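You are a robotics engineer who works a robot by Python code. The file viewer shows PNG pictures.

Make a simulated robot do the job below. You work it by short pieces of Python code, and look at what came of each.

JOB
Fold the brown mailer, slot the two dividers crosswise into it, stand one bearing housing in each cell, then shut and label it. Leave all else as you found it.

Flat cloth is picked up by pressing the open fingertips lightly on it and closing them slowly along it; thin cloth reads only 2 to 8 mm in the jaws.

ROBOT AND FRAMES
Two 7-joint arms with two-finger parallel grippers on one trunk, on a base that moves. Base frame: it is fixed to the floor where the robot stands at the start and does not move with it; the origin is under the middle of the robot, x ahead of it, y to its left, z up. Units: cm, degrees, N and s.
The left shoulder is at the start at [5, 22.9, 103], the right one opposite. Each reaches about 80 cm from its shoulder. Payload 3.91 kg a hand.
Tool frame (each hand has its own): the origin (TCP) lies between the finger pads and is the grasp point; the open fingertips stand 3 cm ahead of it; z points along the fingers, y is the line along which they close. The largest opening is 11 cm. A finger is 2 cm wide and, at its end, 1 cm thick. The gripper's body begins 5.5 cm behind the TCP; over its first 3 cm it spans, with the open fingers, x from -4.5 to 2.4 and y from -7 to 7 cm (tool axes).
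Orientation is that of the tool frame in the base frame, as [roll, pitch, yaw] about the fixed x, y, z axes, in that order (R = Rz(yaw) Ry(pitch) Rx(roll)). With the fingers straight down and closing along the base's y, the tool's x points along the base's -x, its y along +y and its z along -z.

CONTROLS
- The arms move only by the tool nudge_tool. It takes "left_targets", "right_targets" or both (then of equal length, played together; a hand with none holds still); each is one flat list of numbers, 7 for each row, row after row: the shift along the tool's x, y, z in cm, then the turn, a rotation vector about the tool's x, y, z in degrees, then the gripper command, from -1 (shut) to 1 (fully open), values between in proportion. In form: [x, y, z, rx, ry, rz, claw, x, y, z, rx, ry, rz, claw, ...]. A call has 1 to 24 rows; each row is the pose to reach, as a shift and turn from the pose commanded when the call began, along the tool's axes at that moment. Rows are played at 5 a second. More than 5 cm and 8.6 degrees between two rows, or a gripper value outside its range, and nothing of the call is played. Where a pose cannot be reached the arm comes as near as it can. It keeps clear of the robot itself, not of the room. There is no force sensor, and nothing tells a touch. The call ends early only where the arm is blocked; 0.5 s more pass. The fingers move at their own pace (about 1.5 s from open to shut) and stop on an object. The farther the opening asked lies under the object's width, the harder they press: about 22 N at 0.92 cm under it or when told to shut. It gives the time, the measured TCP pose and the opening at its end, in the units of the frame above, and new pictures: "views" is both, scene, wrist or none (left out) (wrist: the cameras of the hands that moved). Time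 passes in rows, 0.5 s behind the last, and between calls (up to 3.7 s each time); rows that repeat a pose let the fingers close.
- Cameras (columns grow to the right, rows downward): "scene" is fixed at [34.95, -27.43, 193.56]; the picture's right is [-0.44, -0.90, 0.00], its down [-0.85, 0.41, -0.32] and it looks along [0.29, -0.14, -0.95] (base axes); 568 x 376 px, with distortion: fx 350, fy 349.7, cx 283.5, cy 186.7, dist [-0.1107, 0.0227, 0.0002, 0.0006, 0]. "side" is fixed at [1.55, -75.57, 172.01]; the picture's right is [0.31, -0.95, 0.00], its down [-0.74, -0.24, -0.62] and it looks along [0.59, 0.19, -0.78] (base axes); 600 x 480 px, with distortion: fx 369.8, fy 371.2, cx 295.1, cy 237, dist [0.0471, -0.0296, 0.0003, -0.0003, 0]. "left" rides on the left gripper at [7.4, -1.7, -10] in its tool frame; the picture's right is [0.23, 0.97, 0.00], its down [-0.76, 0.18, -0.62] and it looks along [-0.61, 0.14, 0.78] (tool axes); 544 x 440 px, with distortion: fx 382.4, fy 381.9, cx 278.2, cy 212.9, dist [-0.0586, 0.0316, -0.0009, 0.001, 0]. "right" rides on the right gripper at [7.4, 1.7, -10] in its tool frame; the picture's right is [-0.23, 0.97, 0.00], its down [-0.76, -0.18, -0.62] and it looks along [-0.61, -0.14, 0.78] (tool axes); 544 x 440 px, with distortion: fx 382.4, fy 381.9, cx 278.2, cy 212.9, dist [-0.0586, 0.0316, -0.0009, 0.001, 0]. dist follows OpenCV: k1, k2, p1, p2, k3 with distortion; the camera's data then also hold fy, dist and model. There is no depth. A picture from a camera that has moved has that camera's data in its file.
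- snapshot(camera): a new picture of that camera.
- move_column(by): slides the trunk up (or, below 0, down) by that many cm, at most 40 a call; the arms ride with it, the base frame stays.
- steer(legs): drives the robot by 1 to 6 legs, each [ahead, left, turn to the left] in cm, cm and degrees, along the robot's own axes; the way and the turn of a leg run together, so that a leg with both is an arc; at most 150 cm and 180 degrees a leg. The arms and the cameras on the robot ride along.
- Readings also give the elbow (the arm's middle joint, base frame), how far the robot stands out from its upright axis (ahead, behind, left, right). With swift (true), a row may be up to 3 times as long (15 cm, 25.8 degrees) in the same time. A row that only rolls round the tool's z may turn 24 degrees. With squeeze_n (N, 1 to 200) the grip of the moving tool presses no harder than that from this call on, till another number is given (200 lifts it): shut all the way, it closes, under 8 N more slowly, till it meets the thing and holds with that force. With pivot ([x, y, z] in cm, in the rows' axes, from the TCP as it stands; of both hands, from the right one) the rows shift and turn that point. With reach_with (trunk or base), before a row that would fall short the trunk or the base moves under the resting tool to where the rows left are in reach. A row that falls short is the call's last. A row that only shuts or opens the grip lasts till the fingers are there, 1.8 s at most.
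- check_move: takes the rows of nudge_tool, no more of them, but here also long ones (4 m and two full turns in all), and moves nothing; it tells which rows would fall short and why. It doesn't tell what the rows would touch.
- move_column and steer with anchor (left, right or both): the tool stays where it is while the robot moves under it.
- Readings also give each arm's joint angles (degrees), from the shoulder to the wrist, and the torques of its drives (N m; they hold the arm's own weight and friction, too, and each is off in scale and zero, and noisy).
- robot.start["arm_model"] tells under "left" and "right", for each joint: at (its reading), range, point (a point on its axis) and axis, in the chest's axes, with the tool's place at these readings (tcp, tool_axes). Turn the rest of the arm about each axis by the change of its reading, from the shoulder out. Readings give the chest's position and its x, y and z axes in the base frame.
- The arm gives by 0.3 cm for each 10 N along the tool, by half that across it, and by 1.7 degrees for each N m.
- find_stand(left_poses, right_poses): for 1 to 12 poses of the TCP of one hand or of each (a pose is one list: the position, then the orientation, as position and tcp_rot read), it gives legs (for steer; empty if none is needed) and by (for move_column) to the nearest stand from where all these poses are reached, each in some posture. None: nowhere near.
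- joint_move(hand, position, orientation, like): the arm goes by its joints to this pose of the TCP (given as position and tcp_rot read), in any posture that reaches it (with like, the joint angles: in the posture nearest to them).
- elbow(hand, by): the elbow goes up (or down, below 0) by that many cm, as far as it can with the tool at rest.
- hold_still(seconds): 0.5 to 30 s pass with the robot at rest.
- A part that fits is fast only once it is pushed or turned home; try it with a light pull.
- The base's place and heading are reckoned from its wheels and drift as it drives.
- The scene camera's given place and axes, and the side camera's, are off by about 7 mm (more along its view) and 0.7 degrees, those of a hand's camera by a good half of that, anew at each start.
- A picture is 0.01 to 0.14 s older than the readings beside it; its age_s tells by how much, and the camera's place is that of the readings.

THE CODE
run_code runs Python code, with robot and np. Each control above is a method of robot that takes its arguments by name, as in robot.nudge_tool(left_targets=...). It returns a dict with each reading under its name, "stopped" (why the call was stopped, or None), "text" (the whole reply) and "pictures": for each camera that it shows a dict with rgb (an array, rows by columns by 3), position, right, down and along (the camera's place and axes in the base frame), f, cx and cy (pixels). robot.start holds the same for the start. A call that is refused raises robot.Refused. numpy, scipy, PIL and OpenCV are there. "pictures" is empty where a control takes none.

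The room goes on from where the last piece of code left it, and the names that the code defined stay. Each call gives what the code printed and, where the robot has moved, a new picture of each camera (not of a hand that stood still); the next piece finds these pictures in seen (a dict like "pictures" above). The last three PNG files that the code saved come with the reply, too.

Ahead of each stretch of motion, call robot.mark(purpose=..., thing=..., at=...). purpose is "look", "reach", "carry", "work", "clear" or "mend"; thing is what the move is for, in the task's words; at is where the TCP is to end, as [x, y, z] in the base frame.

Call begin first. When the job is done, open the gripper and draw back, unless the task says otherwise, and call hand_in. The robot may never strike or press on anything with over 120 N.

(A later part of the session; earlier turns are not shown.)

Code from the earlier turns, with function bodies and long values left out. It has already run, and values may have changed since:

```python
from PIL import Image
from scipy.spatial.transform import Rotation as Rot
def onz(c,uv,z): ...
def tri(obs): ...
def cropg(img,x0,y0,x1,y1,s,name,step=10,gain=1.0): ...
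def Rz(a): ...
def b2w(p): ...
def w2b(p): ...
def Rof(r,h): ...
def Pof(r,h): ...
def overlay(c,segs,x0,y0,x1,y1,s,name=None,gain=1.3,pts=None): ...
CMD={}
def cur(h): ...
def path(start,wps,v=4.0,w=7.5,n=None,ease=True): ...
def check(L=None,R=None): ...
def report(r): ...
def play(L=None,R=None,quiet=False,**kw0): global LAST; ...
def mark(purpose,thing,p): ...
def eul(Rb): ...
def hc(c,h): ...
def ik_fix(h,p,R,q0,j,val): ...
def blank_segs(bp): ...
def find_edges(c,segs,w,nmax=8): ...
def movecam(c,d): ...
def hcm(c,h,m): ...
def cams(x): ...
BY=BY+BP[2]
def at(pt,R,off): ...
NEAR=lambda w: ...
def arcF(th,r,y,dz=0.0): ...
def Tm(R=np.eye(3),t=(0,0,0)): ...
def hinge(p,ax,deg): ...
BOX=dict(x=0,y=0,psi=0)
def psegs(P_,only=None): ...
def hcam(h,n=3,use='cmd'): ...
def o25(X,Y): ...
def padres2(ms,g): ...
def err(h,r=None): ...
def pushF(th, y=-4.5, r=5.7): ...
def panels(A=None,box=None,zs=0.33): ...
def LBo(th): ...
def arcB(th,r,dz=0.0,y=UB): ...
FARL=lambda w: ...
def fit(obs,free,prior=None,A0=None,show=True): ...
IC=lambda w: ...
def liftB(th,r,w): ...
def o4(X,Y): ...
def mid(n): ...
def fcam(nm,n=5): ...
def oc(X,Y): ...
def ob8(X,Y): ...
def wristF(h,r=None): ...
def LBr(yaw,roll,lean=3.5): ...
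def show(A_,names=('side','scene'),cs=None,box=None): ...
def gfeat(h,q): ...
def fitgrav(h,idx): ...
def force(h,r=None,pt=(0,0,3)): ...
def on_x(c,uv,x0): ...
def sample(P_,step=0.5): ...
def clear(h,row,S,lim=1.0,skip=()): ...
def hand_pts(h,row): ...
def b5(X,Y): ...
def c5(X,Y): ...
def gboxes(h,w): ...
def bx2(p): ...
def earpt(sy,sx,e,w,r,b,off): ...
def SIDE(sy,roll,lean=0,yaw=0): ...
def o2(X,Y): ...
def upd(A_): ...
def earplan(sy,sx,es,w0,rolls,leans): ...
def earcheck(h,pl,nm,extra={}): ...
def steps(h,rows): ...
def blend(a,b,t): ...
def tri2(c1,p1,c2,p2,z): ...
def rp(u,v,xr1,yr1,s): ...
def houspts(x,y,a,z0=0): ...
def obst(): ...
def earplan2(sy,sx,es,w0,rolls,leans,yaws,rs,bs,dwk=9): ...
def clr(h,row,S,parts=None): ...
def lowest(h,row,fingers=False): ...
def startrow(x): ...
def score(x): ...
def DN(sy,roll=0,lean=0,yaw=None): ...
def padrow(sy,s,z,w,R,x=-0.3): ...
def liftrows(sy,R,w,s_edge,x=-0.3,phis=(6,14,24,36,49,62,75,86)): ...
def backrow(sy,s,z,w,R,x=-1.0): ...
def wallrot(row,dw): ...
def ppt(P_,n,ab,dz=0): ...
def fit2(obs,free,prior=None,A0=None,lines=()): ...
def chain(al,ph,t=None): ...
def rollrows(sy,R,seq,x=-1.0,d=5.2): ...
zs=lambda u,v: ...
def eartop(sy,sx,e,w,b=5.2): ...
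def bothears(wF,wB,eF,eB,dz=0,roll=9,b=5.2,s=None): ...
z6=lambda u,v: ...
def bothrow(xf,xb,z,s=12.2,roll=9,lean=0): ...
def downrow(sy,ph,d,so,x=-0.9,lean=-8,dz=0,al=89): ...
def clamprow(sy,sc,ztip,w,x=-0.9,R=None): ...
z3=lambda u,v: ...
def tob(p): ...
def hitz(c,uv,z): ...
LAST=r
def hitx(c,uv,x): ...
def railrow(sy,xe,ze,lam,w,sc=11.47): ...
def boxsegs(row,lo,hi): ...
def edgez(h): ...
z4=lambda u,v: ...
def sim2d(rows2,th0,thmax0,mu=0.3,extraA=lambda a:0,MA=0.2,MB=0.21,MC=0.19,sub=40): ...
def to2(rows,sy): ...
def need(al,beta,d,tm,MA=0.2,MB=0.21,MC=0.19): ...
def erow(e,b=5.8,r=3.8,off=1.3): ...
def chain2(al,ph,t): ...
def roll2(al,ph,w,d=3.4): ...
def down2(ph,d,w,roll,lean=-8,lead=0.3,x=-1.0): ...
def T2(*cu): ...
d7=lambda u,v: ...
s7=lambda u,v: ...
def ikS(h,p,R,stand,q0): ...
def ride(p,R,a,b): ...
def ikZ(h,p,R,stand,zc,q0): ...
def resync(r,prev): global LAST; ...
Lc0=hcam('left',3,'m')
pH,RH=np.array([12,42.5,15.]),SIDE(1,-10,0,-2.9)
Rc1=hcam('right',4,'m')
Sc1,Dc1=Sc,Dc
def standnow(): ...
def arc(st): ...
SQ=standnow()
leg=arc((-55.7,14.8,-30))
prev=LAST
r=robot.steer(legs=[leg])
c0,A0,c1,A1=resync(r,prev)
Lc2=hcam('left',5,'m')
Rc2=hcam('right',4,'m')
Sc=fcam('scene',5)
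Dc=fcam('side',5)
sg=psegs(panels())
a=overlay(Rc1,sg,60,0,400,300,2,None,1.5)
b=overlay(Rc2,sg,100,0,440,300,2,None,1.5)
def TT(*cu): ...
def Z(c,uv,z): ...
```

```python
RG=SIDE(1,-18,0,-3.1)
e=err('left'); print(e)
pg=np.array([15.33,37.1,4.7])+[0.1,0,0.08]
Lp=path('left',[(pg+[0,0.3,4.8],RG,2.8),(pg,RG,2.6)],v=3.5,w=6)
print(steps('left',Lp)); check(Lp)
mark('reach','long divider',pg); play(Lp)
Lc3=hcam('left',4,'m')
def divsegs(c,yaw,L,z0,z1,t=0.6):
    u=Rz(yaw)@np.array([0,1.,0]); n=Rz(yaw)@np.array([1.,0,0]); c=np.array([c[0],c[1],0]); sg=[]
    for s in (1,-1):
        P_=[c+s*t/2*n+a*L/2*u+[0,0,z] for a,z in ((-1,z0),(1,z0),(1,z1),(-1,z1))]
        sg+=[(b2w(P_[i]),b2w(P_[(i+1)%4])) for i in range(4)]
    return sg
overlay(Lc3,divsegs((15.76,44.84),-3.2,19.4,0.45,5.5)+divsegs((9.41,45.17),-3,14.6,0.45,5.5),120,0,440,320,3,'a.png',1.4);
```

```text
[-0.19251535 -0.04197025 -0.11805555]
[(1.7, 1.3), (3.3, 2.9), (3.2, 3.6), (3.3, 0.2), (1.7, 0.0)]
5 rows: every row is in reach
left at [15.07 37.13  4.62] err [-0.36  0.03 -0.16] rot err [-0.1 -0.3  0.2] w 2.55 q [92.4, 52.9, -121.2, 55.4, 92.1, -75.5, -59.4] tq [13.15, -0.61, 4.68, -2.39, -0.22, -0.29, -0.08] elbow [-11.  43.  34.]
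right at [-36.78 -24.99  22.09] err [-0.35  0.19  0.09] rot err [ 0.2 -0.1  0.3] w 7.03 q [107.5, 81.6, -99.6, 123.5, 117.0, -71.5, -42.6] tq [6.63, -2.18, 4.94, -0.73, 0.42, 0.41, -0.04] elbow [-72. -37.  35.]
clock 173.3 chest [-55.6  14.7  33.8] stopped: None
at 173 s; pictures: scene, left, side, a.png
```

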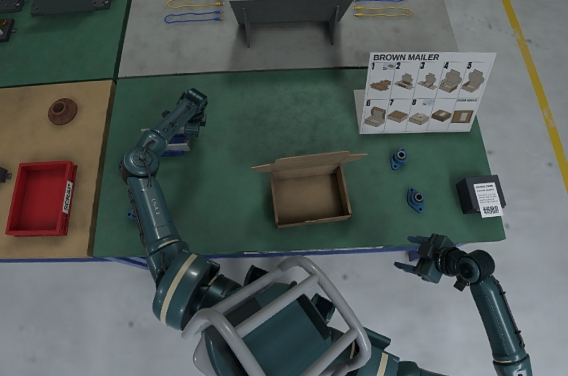

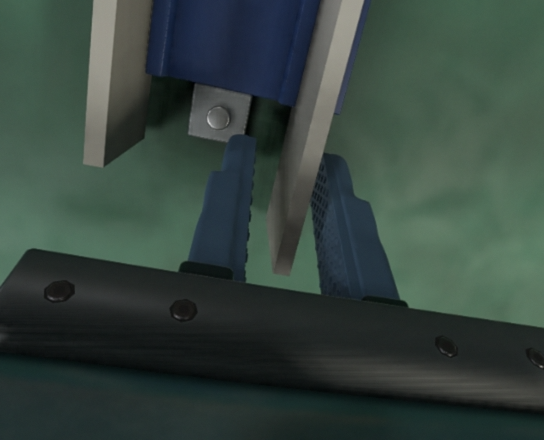

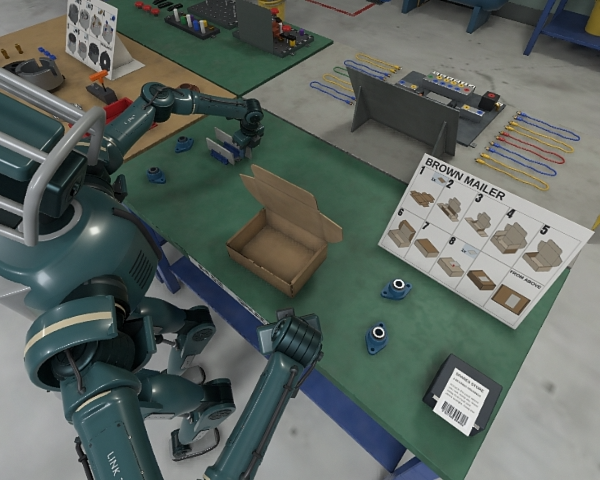

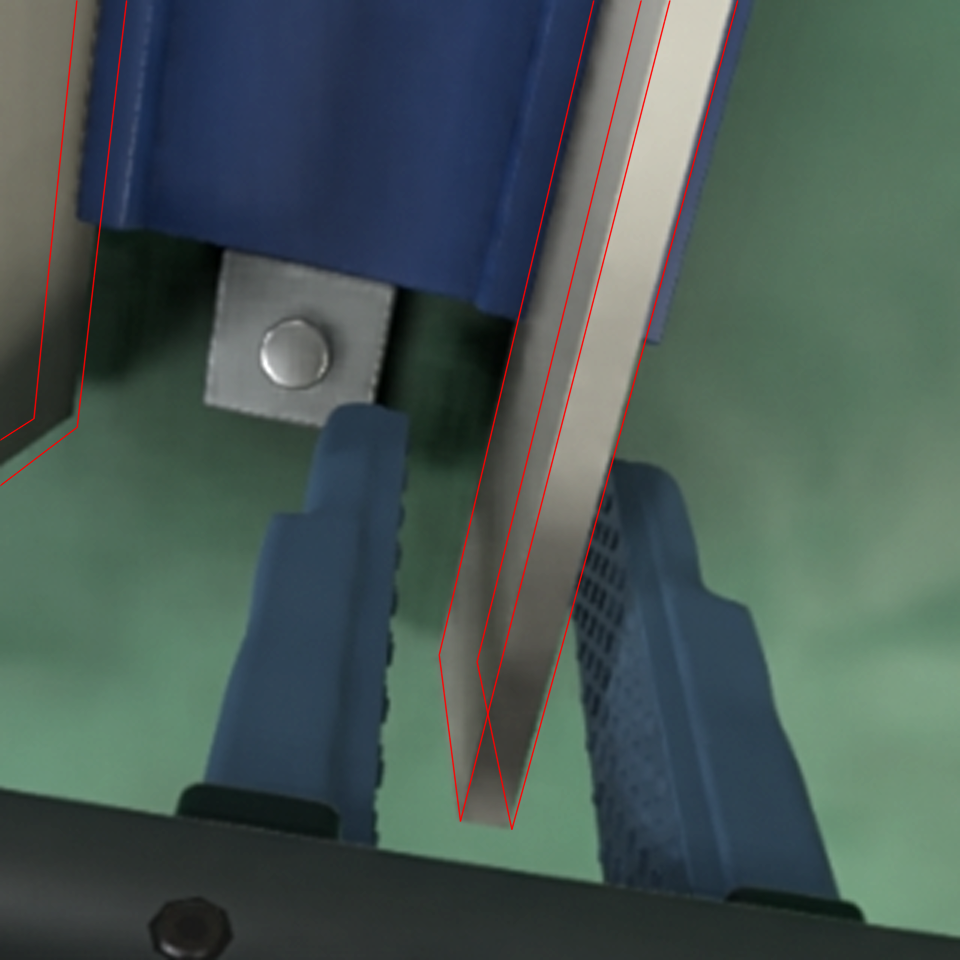

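```python
p,R,w=cur('left'); p1=p+[0.26,0,0]
mark('reach','long divider',p1)
play([(p1,R,1.6),(p1,R,0)])
print(force('left'))
GL=dict(p=w2b(Pof(LAST,'left')),R=Rz(BY).T@Rof(LAST,'left'))
Lc4=hcam('left',3,'m')
if 0.2<LAST['left_width']<0.8:
    Lp=path('left',[(p1+[0,0,3],R,0),(p1+[-0.8,0,7],R,0)],v=3)
    mark('carry','long divider',Lp[-1][0]); play(Lp)
    Lc5=hcam('left',3,'m'); Dc=fcam('side',4); Sc=fcam('scene',4)
    Image.fromarray(np.hstack([Lc4['rgb'][:320,150:440],Lc5['rgb'][:320,150:440]])).resize((1160,640)).save('a.png')
    cropg(Dc['rgb'],185,85,285,175,10,'b.png',10,1.4)
```

```text
left at [15.49 37.01  4.75] err [-0.2  -0.09 -0.03] rot err [-0.1 -0.2  0.2] w 0.54 q [92.2, 52.3, -120.9, 54.1, 92.4, -75.7, -60.1] tq [13.23, -0.67, 3.84, -1.79, -0.34, -0.1, 0.01] elbow [-11.  42.  34.]
right at [-36.8  -24.98  22.09] err [-0.36  0.2   0.09] rot err [ 0.2 -0.1  0.3] w 7.03 q [107.5, 81.6, -99.6, 123.5, 117.0, -71.5, -42.6] tq [6.89, -2.15, 4.83, -1.02, 0.38, 0.4, -0.05] elbow [-72. -37.  35.]
clock 174.0 chest [-55.6  14.7  33.8] stopped: None
[-0.3 -0.2  0.6]
left at [14.79 37.03 11.61] err [-0.1  -0.07 -0.17] rot err [-0.1 -0.3  0.2] w 0.53 q [101.2, 56.8, -119.0, 61.5, 89.2, -84.7, -59.1] tq [11.91, -2.02, 4.74, -1.67, -0.3, -0.31, -0.04] elbow [-12.  45.  37.]
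right at [-36.78 -24.99  22.09] err [-0.35  0.19  0.09] rot err [ 0.2 -0.1  0.3] w 7.03 q [107.5, 81.6, -99.6, 123.5, 117.0, -71.5, -42.6] tq [6.66, -2.29, 5.11, -0.95, 0.39, 0.39, -0.02] elbow [-72. -37.  35.]
clock 175.3 chest [-55.6  14.7  33.8] stopped: None
at 175 s; pictures: scene, left, side, a.png, b.png
```

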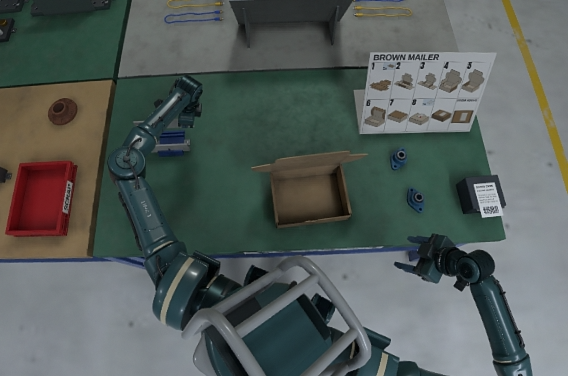

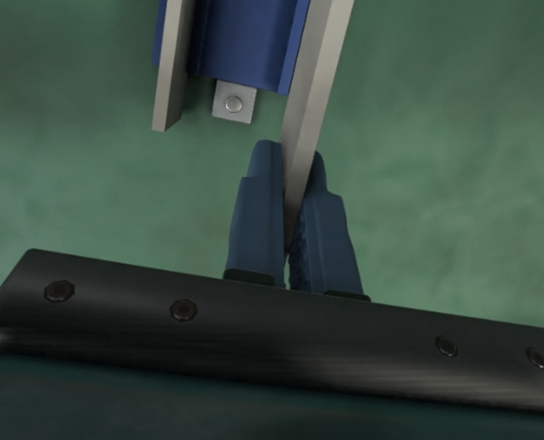

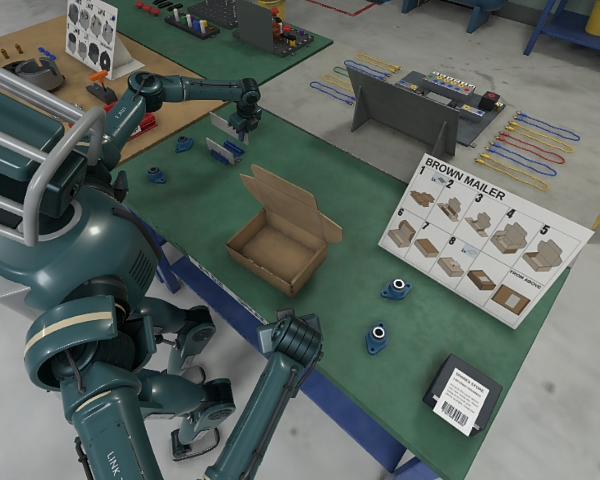

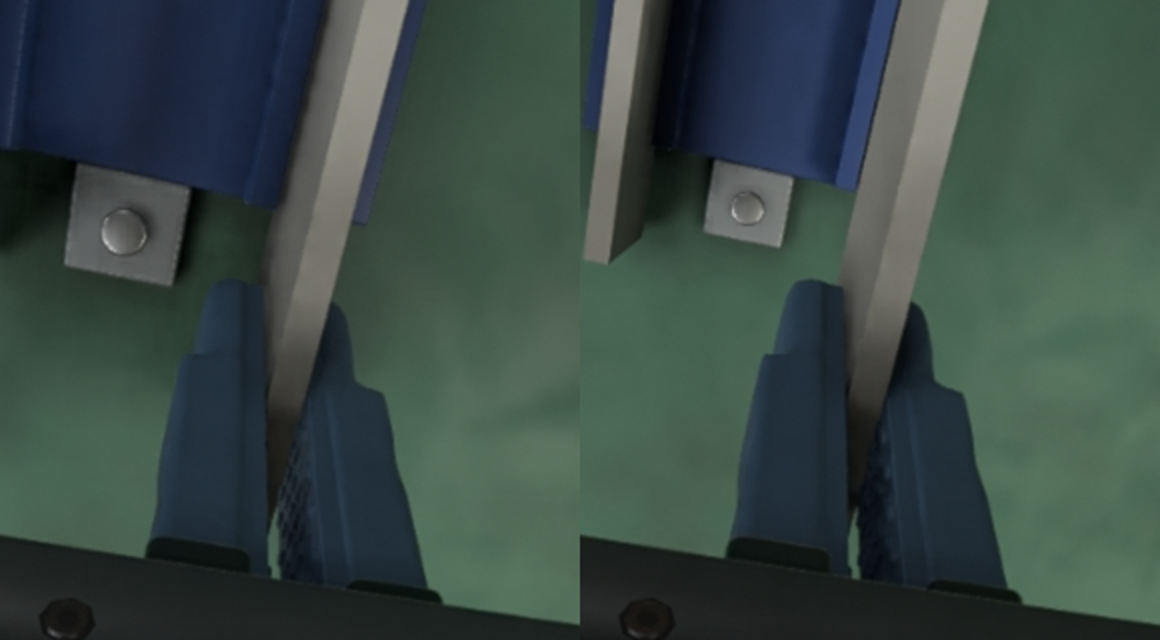

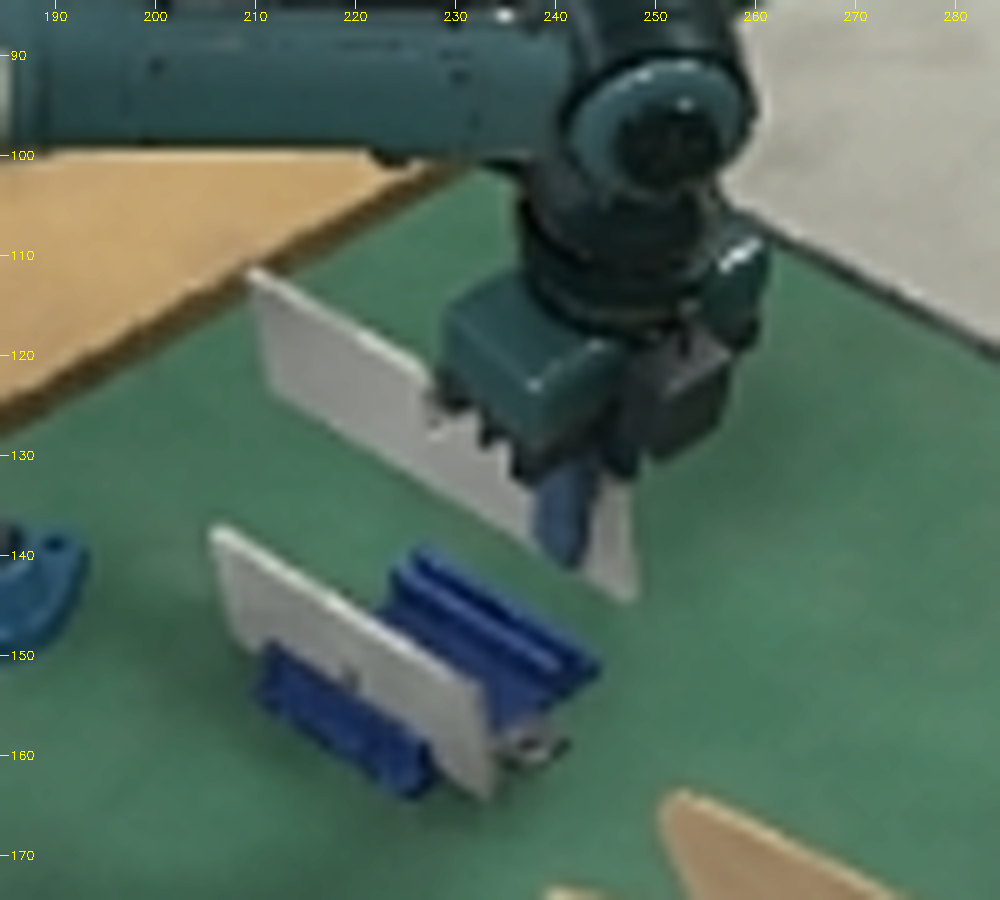

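```python
def inhand(pts_w,G): return (np.array(pts_w)-G['p'])@G['R']
def plate(c,yaw,L,z0,z1,step=0.7):
    u=Rz(yaw)@np.array([0,1.,0]); return np.array([np.array([c[0],c[1],z])+a*u for a in np.linspace(-L/2,L/2,int(L/step)) for z in np.linspace(z0,z1,8)])
LONGH=inhand(plate((15.85,44.84),-3.1,19.4,0.45,5.5),GL)
from scipy.spatial import cKDTree
def loadclear(row,H,S):
    q=row[0]+H@row[1].T; return {n:round(float(cKDTree(v).query(q)[0].min()),1) for n,v in S.items()}
def worst(rows,H,S,h='left'):
    for r_ in rows:
        d=loadclear(r_,H,S); k=min(d,key=d.get); c=clr(h,r_,S); k2=min(c,key=c.get)
        print(r_[0].round(1),'load',k,d[k],'hand',k2,round(c[k2],1))
S=sample(panels())
RP=SIDE(1,-18,0,BOX['psi'])
ph=bx2((-3,-7.8,13.4))
R0=cur('left')[1]
Lp=path('left',[(np.array([-2,34,13.6]),blend(R0,RP,0.4),0),(np.array([-15.2,22,14]),RP,0),(np.array([-16.8,4,13.8]),RP,0),(ph,RP,0)],v=4.6,w=7)
worst(Lp,LONGH,S); check(Lp)
```

```text
[12.7 37.  12.1] load dL 27.3 hand ('housing', 'dL') 20.9
[ 8.2 36.6 12.6] load dL 24.1 hand ('wrist', 'dL') 17.9
[ 3.8 35.7 13.1] load dL 20.9 hand ('wrist', 'dL') 14.8
[-0.5 34.5 13.5] load dL 18.0 hand ('wrist', 'dL') 12.2
[-4.6 32.9 13.7] load dL 15.5 hand ('motor', 'dL') 9.7
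[-8.5 30.5 13.8] load dL 13.1 hand ('motor', 'dL') 7.4
[-11.8  27.5  13.9] load dL 11.3 hand ('motor', 'dL') 4.9
[-14.5  23.9  14. ] load dL 10.0 hand ('housing', 'dL') 3.4
[-15.6  19.6  14. ] load sL 8.1 hand ('rail', 'dL') 0.5
[-16.2  15.1  14. ] load sL 4.0 hand ('housing', 'tuck') 0.8
[-16.6  10.7  13.9] load iL 2.0 hand ('housing', 'tuck') 1.0
[-16.8   6.2  13.8] load iL 1.9 hand ('housing', 'tuck') 1.3
[-16.8   1.7  13.8] load iL 1.9 hand ('housing', 'tuck') 1.5
[-16.6  -2.8  13.6] load iL 1.7 hand ('housing', 'tuck') 1.5
[-16.2  -7.3  13.5] load iL 1.6 hand ('housing', 'tuck') 1.4
[-16.   -9.5  13.4] load iL 2.2 hand ('housing', 'tuck') 1.2
16 rows: every row is in reach
at 175 s; pictures: scene, side
```

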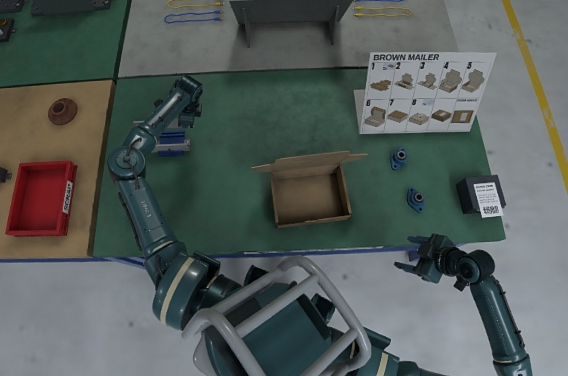

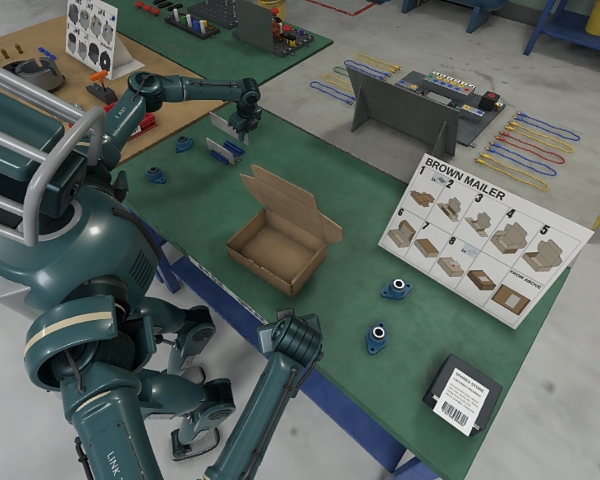

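```python
ph=bx2((-3.8,-7.8,13.4))
Lp=path('left',[(np.array([-3,34.5,13.6]),blend(R0,RP,0.4),0),(np.array([-17,23,14]),RP,0),(np.array([-18.4,6,13.8]),RP,0),(ph,RP,0)],v=4.6,w=7)
print(min(min(clr('left',r_,S).values()) for r_ in Lp), steps('left',Lp))
mark('carry','long divider',ph); play(Lp)
Lc6=hcam('left',4,'m'); Rc6=hcam('right',4,'m'); Dc=fcam('side',4); Sc=fcam('scene',4)
def heldsegs(c,yaw,L,z0,z1,G,h='left'):
    p=w2b(Pof(LAST,h)); R=Rz(BY).T@Rof(LAST,h)
    return [tuple(b2w(p+R@inhand(w2b(x),G)) for x in sg) for sg in divsegs(c,yaw,L,z0,z1)]
hs=heldsegs((15.85,44.84),-3.1,19.4,0.45,5.5,GL)
overlay(Lc6,psegs(panels())+hs,0,0,544,320,2,'a.png',1.5); overlay(Rc6,hs,160,60,420,300,4,'b.png',1.4); overlay(Dc,hs,190,130,380,310,5,'c.png',1.4);
```

```text
1.9862213501687673 [(2.2, 0.2), (4.4, 0.5), (4.4, 0.5), (4.4, 0.5), (4.4, 0.6), (4.4, 0.7), (4.4, 0.7), (4.4, 0.7), (4.3, 0.8), (4.4, 0.0), (4.4, 0.0), (4.4, 0.0), (4.4, 0.0), (4.4, 0.0), (4.4, 0.0), (4.4, 0.0), (2.2, 0.0)]
left at [-16.91  -9.5   13.22] err [-0.13  0.06 -0.18] rot err [0.1 0.  0.1] w 0.53 q [97.2, -2.4, -105.8, 67.4, 106.0, -95.9, 9.4] tq [14.46, 0.79, 5.26, -1.16, -0.05, -0.27, -0.06] elbow [-15.  14.  37.]
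right at [-36.78 -24.98  22.1 ] err [-0.35  0.2   0.1 ] rot err [ 0.2 -0.1  0.3] w 7.03 q [107.7, 81.5, -99.4, 123.4, 117.2, -71.8, -42.4] tq [6.4, -1.66, 4.82, -1.17, 0.44, 0.42, -0.02] elbow [-73. -37.  35.]
clock 179.2 chest [-55.5  14.8  33.6] stopped: None
at 179 s; pictures: scene, left, side, a.png, b.png, c.png
```

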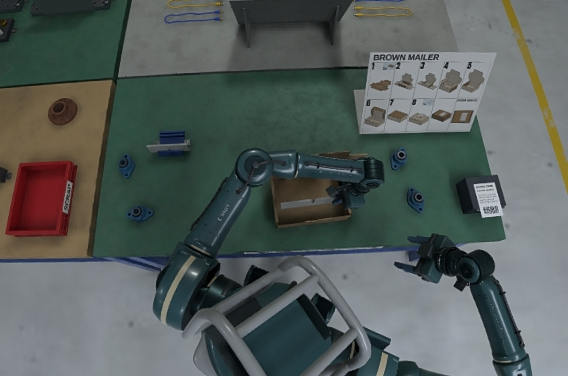

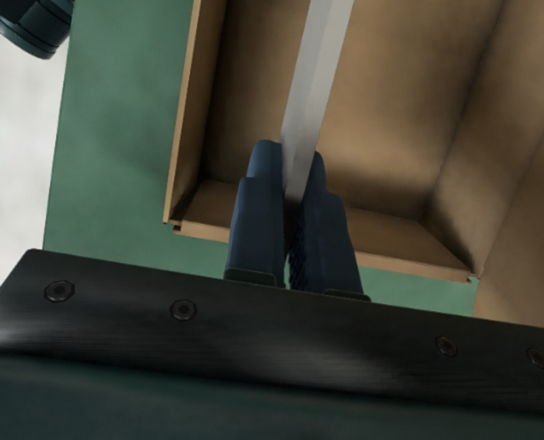

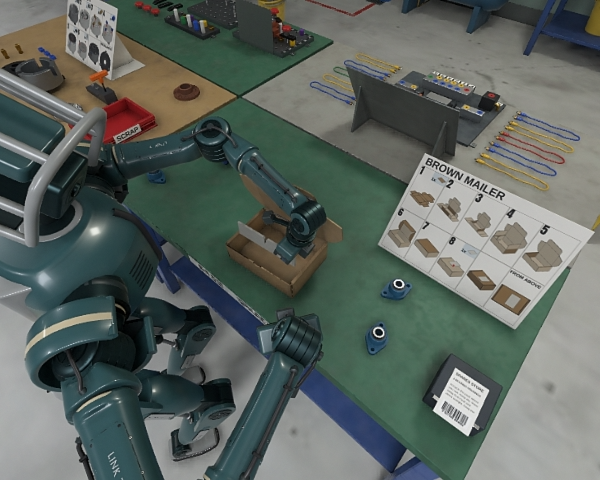

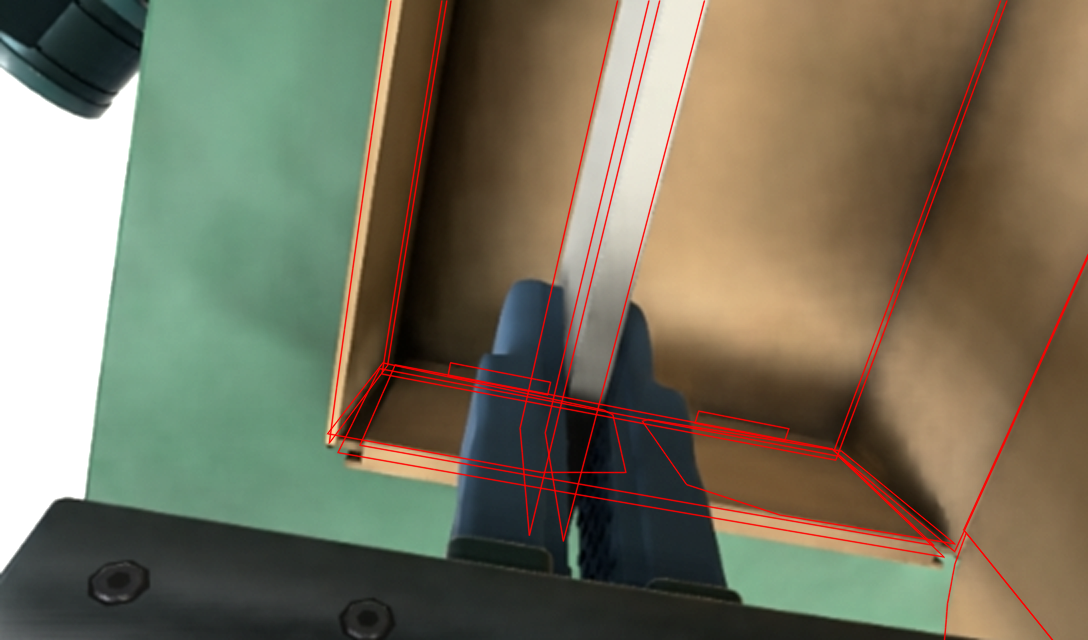

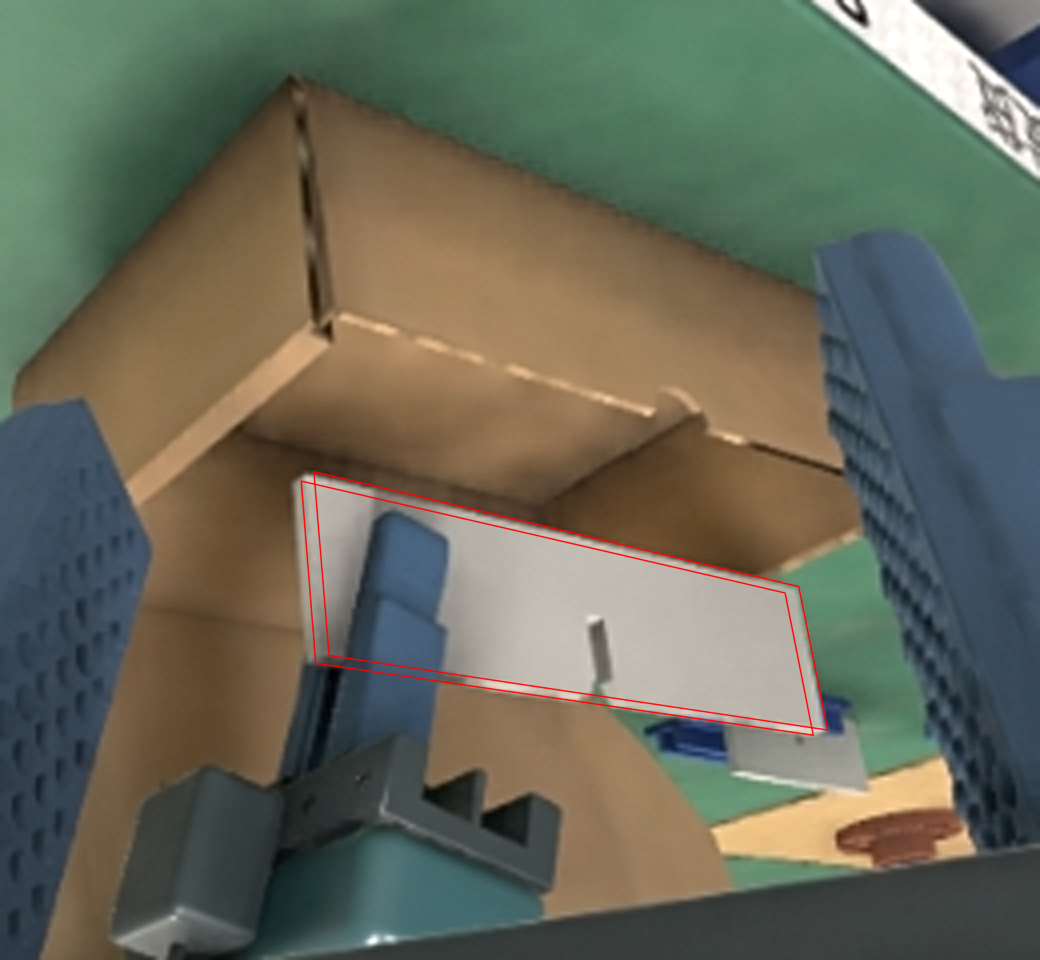

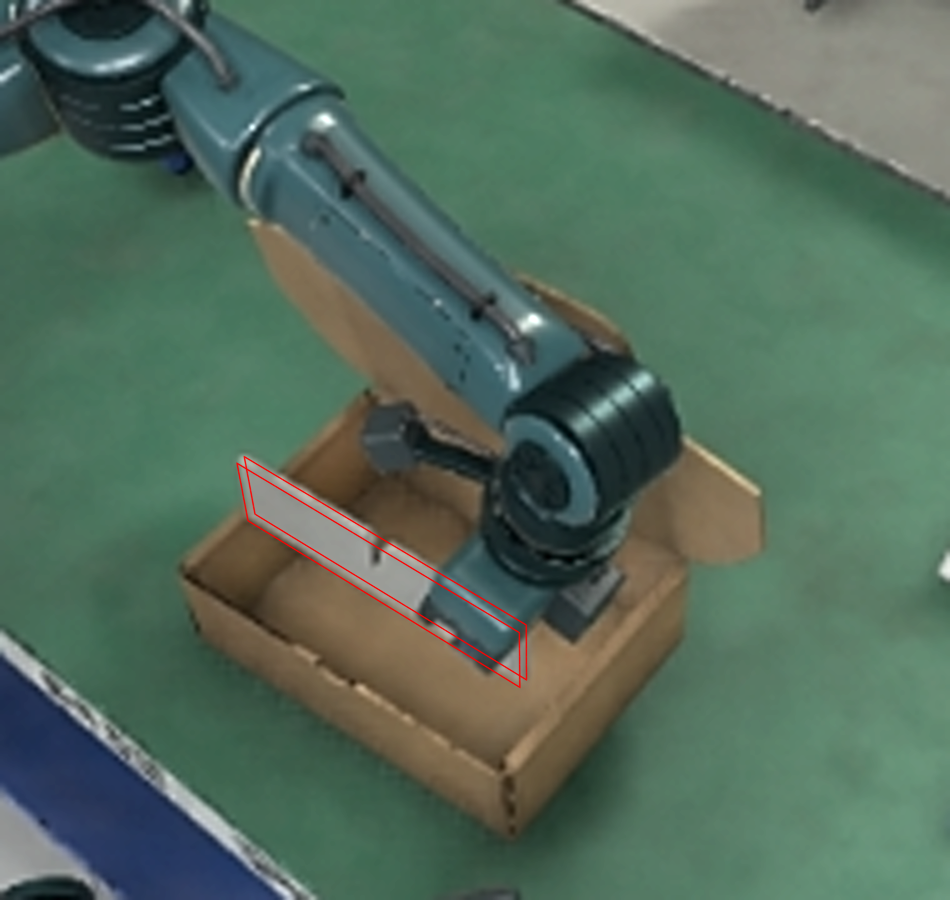

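```python
cropg(Lc6['rgb'],150,140,260,250,8,'a.png',10,2.0); cropg(Lc6['rgb'],390,180,510,300,8,'b.png',10,2.0)
for nm,uv,z in [('FR floor',(201,180),0.33),('BR floor',(422,220),0.33),('F floor far',(228,0),0.33),('B floor far',(503,0),0.33),('F top in',(169,222),7.5),('F top in far',(201,0),7.5),('R top in a',(182,222),7.65),('R top out a',(181,234.5),7.65),('R top in b',(466,269),7.65),('R top out b',(467,282),7.65)]:
    print(nm,hitz(Lc6,uv,z).round(2))
print(force('left'))
```

```text
FR floor [ -7.78 -11.16   0.33]
BR floor [  8.48 -10.95   0.33]
F floor far [-7.97 -0.03  0.33]
B floor far [8.41 3.98 0.33]
F top in [ -8.53 -11.43   7.5 ]
F top in far [-8.52 -1.24  7.5 ]
R top in a [ -7.88 -11.24   7.65]
R top out a [ -7.84 -11.93   7.65]
R top in b [  7.87 -11.08   7.65]
R top out b [  8.28 -11.87   7.65]
[-0.4  0.5 -0.2]
at 179 s; pictures: a.png, b.png
```

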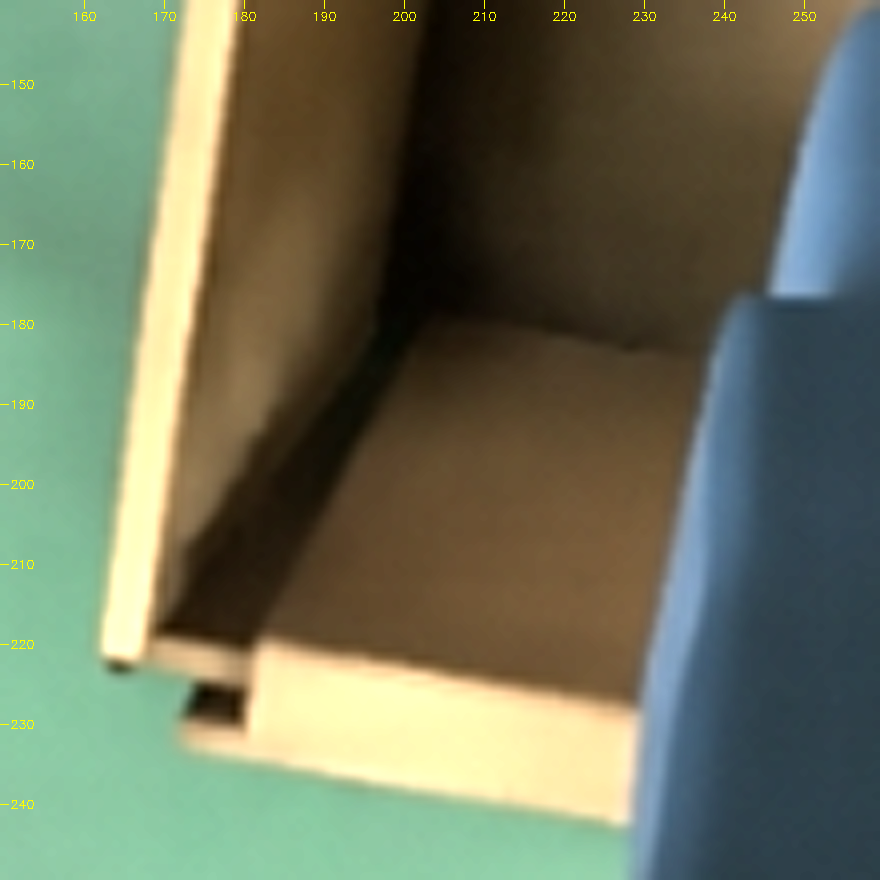

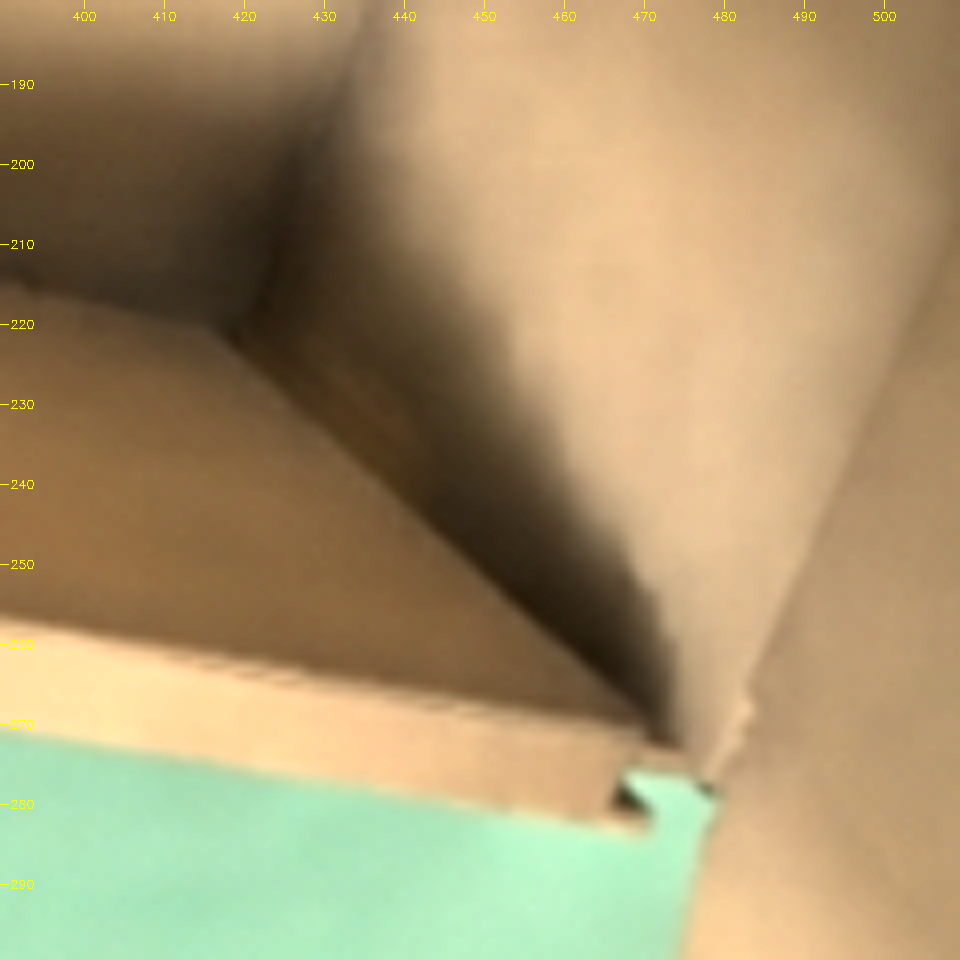

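```python
c_=bx2((0.2,-0.05,0)); BOX['x'],BOX['y']=float(c_[0]),float(c_[1]); S=sample(panels())
cen=inhand([15.85,44.84,0.45],GL); print(cen)
e=np.array([-0.13,0.03,-0.12])
def tcpfor(Xr,Yr,zb): return bx2((Xr,Yr,zb))-RP@cen-e
Lp=path('left',[(tcpfor(-2.2,0,4.6),RP,0),(tcpfor(0.15,0,1.3),RP,0)],v=3.2)
Lp+=[(tcpfor(0.15,0,0.6),RP,0),(tcpfor(0.15,0,0.27),RP,0)]
worst(Lp,LONGH,{k:v for k,v in S.items() if k!='base'})
f0=force('left')
mark('carry','long divider',Lp[-1][0]); play(Lp)
print(f0,force('left'))
Lc7=hcam('left',4,'m'); Rc7=hcam('right',4,'m'); Dc=fcam('side',4); Sc=fcam('scene',4)
hs=heldsegs((15.85,44.84),-3.1,19.4,0.45,5.5,GL)
overlay(Lc7,hs,0,0,544,320,2,'a.png',1.5); overlay(Rc7,hs,160,60,420,300,4,'b.png',1.4); overlay(Dc,hs,190,130,380,310,5,'c.png',1.4);
print('bottom centre',tob(w2b(Pof(LAST,'left'))+Rz(BY).T@Rof(LAST,'left')@cen))
```

```text
[ 6.13491046 -0.05125944  6.50011467]
[-16.3  -9.6  12. ] load iL 1.5 hand ('housing', 'tuck') 2.0
[-15.   -9.6   9.3] load iL 1.6 hand ('housing', 'lid') 1.3
[-13.4  -9.6   6.9] load iR 1.5 hand ('housing', 'lid') 0.4
[-12.4  -9.5   5.7] load iR 1.5 hand ('housing', 'lid') -0.2
[-12.4  -9.5   5. ] load iR 1.5 hand ('housing', 'lid') -0.1
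[-12.4  -9.5   4.7] load iR 1.5 hand ('housing', 'lid') 0.0
left at [-12.7   -9.52   4.48] err [-0.26  0.01 -0.2 ] rot err [0.1 0.  0.1] w 0.53 q [87.6, -4.6, -111.2, 54.7, 100.4, -89.5, 0.1] tq [15.07, -0.91, 4.56, -1.59, 0.01, -0.45, -0.07] elbow [-15.  13.  32.]
right at [-36.79 -24.99  22.1 ] err [-0.36  0.19  0.1 ] rot err [ 0.2 -0.1  0.3] w 7.03 q [107.7, 81.6, -99.5, 123.5, 117.2, -71.7, -42.5] tq [6.96, -2.3, 5.21, -0.87, 0.36, 0.39, -0.01] elbow [-72. -37.  35.]
clock 180.8 chest [-55.7  14.8  33.8] stopped: None
[-0.4  0.5 -0.2] [ 0.  -0.1 -0.9]
bottom centre [ 0.00253073 -0.00337229  0.20751083]
at 181 s; pictures: scene, left, side, a.png, b.png, c.png
```

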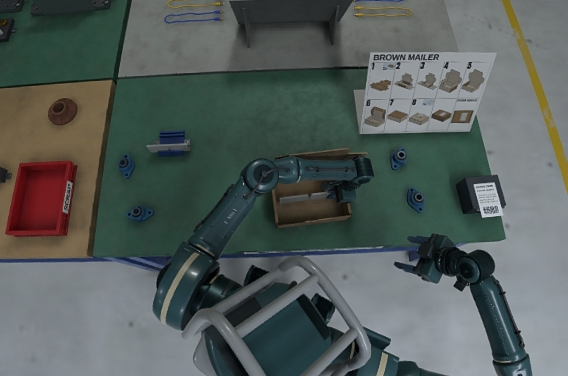

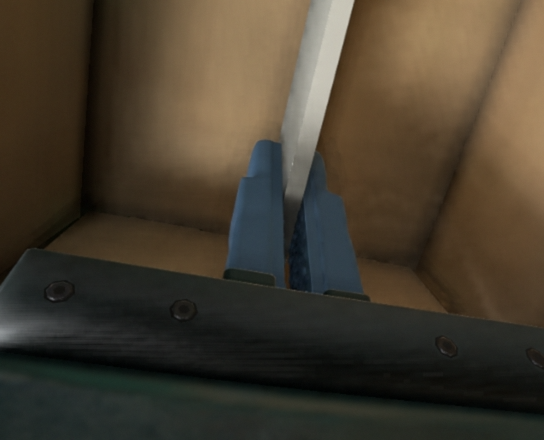

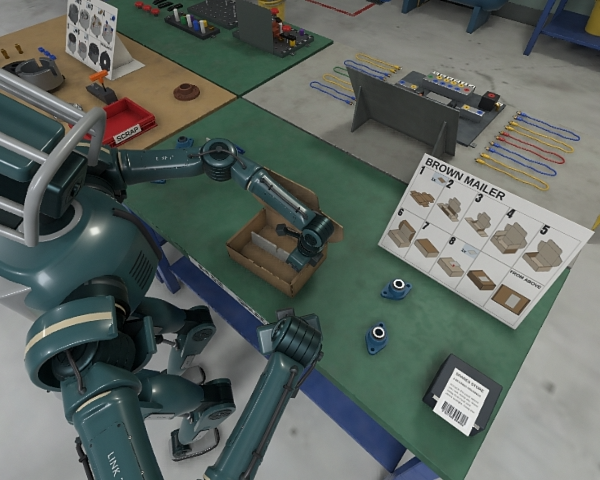

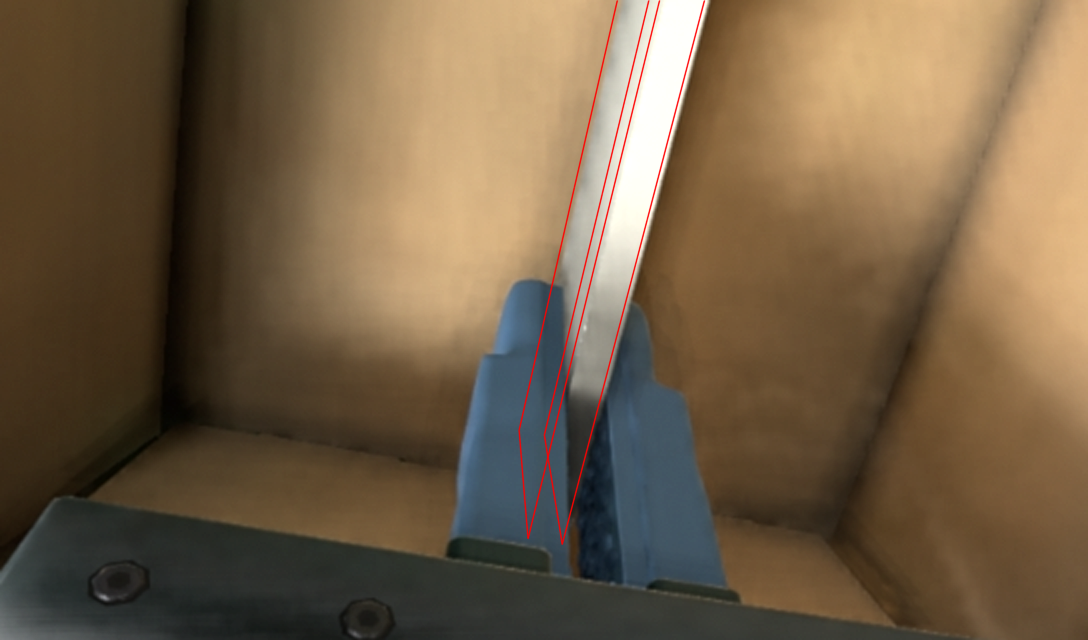

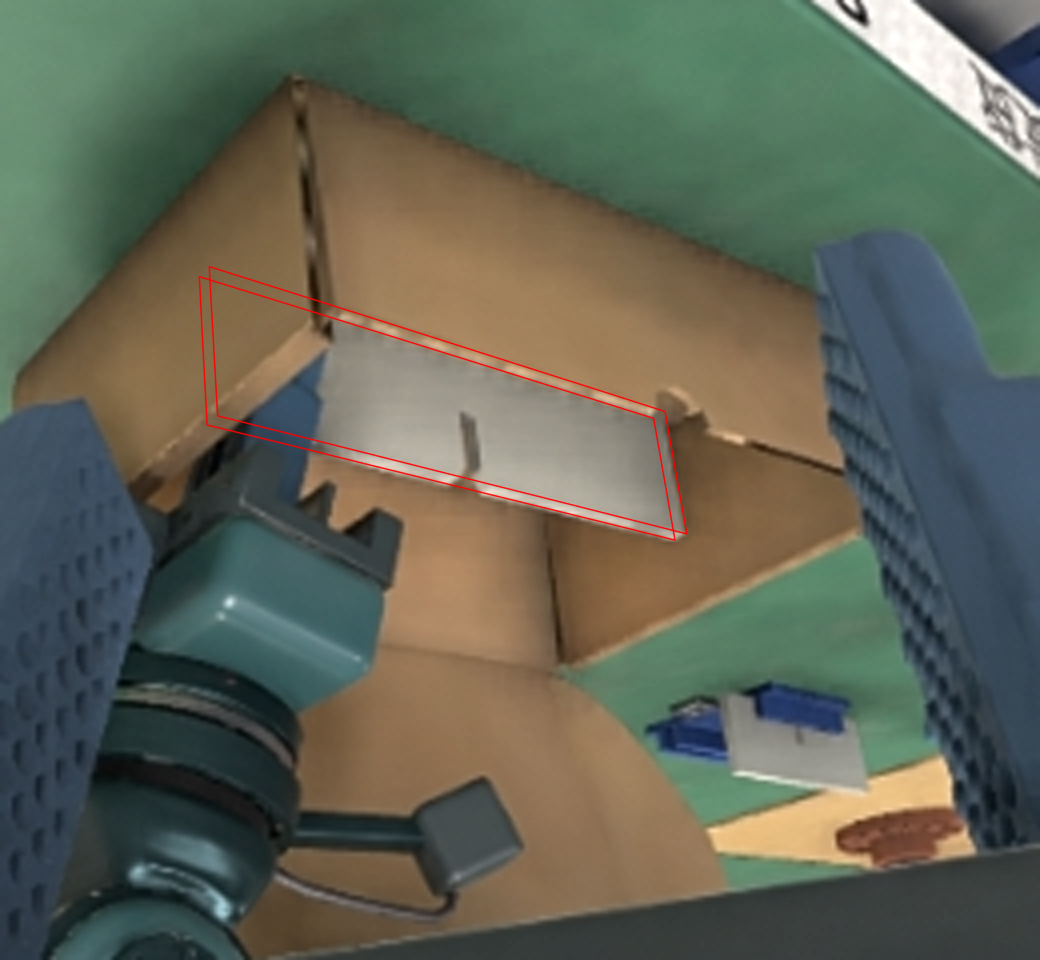

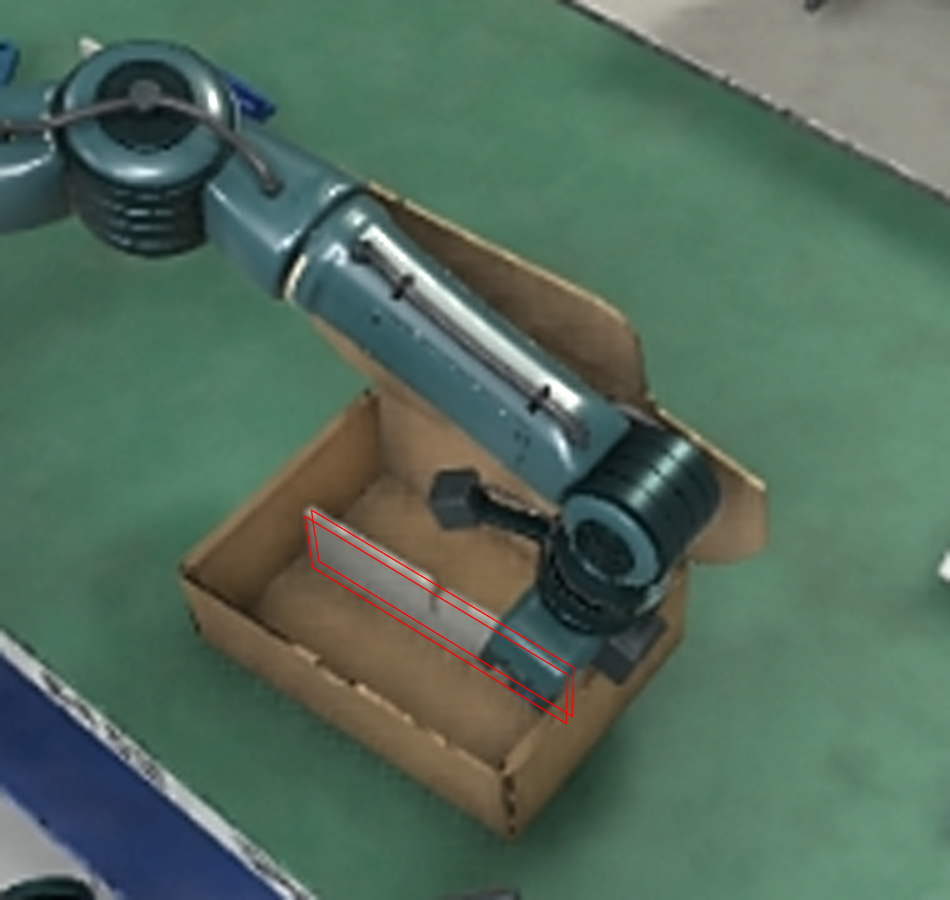

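```python
cropg(Lc7['rgb'],50,180,130,250,10,'a.png',10,2.0); cropg(Lc7['rgb'],380,230,470,310,10,'b.png',10,2.0)
print(TT((Lc6,(203.3,178.3)),(Lc7,(88,212.3))))
print(TT((Lc6,(416.5,220.3)),(Lc7,(413.5,267))))
print([force('left',robot.snapshot(camera='left')) if False else None for i in range(1)])
r=robot.snapshot(camera='left'); print(r.keys())
```

```text
(array([-20.48, -12.88,   0.51]), array([0.3, 0.5]))
(array([ -4.45, -12.52,  -0.22]), array([0.3, 0.5]))
[None]
dict_keys(['stopped', 'text', 'taken', 'pictures'])
at 181 s; pictures: a.png, b.png
```

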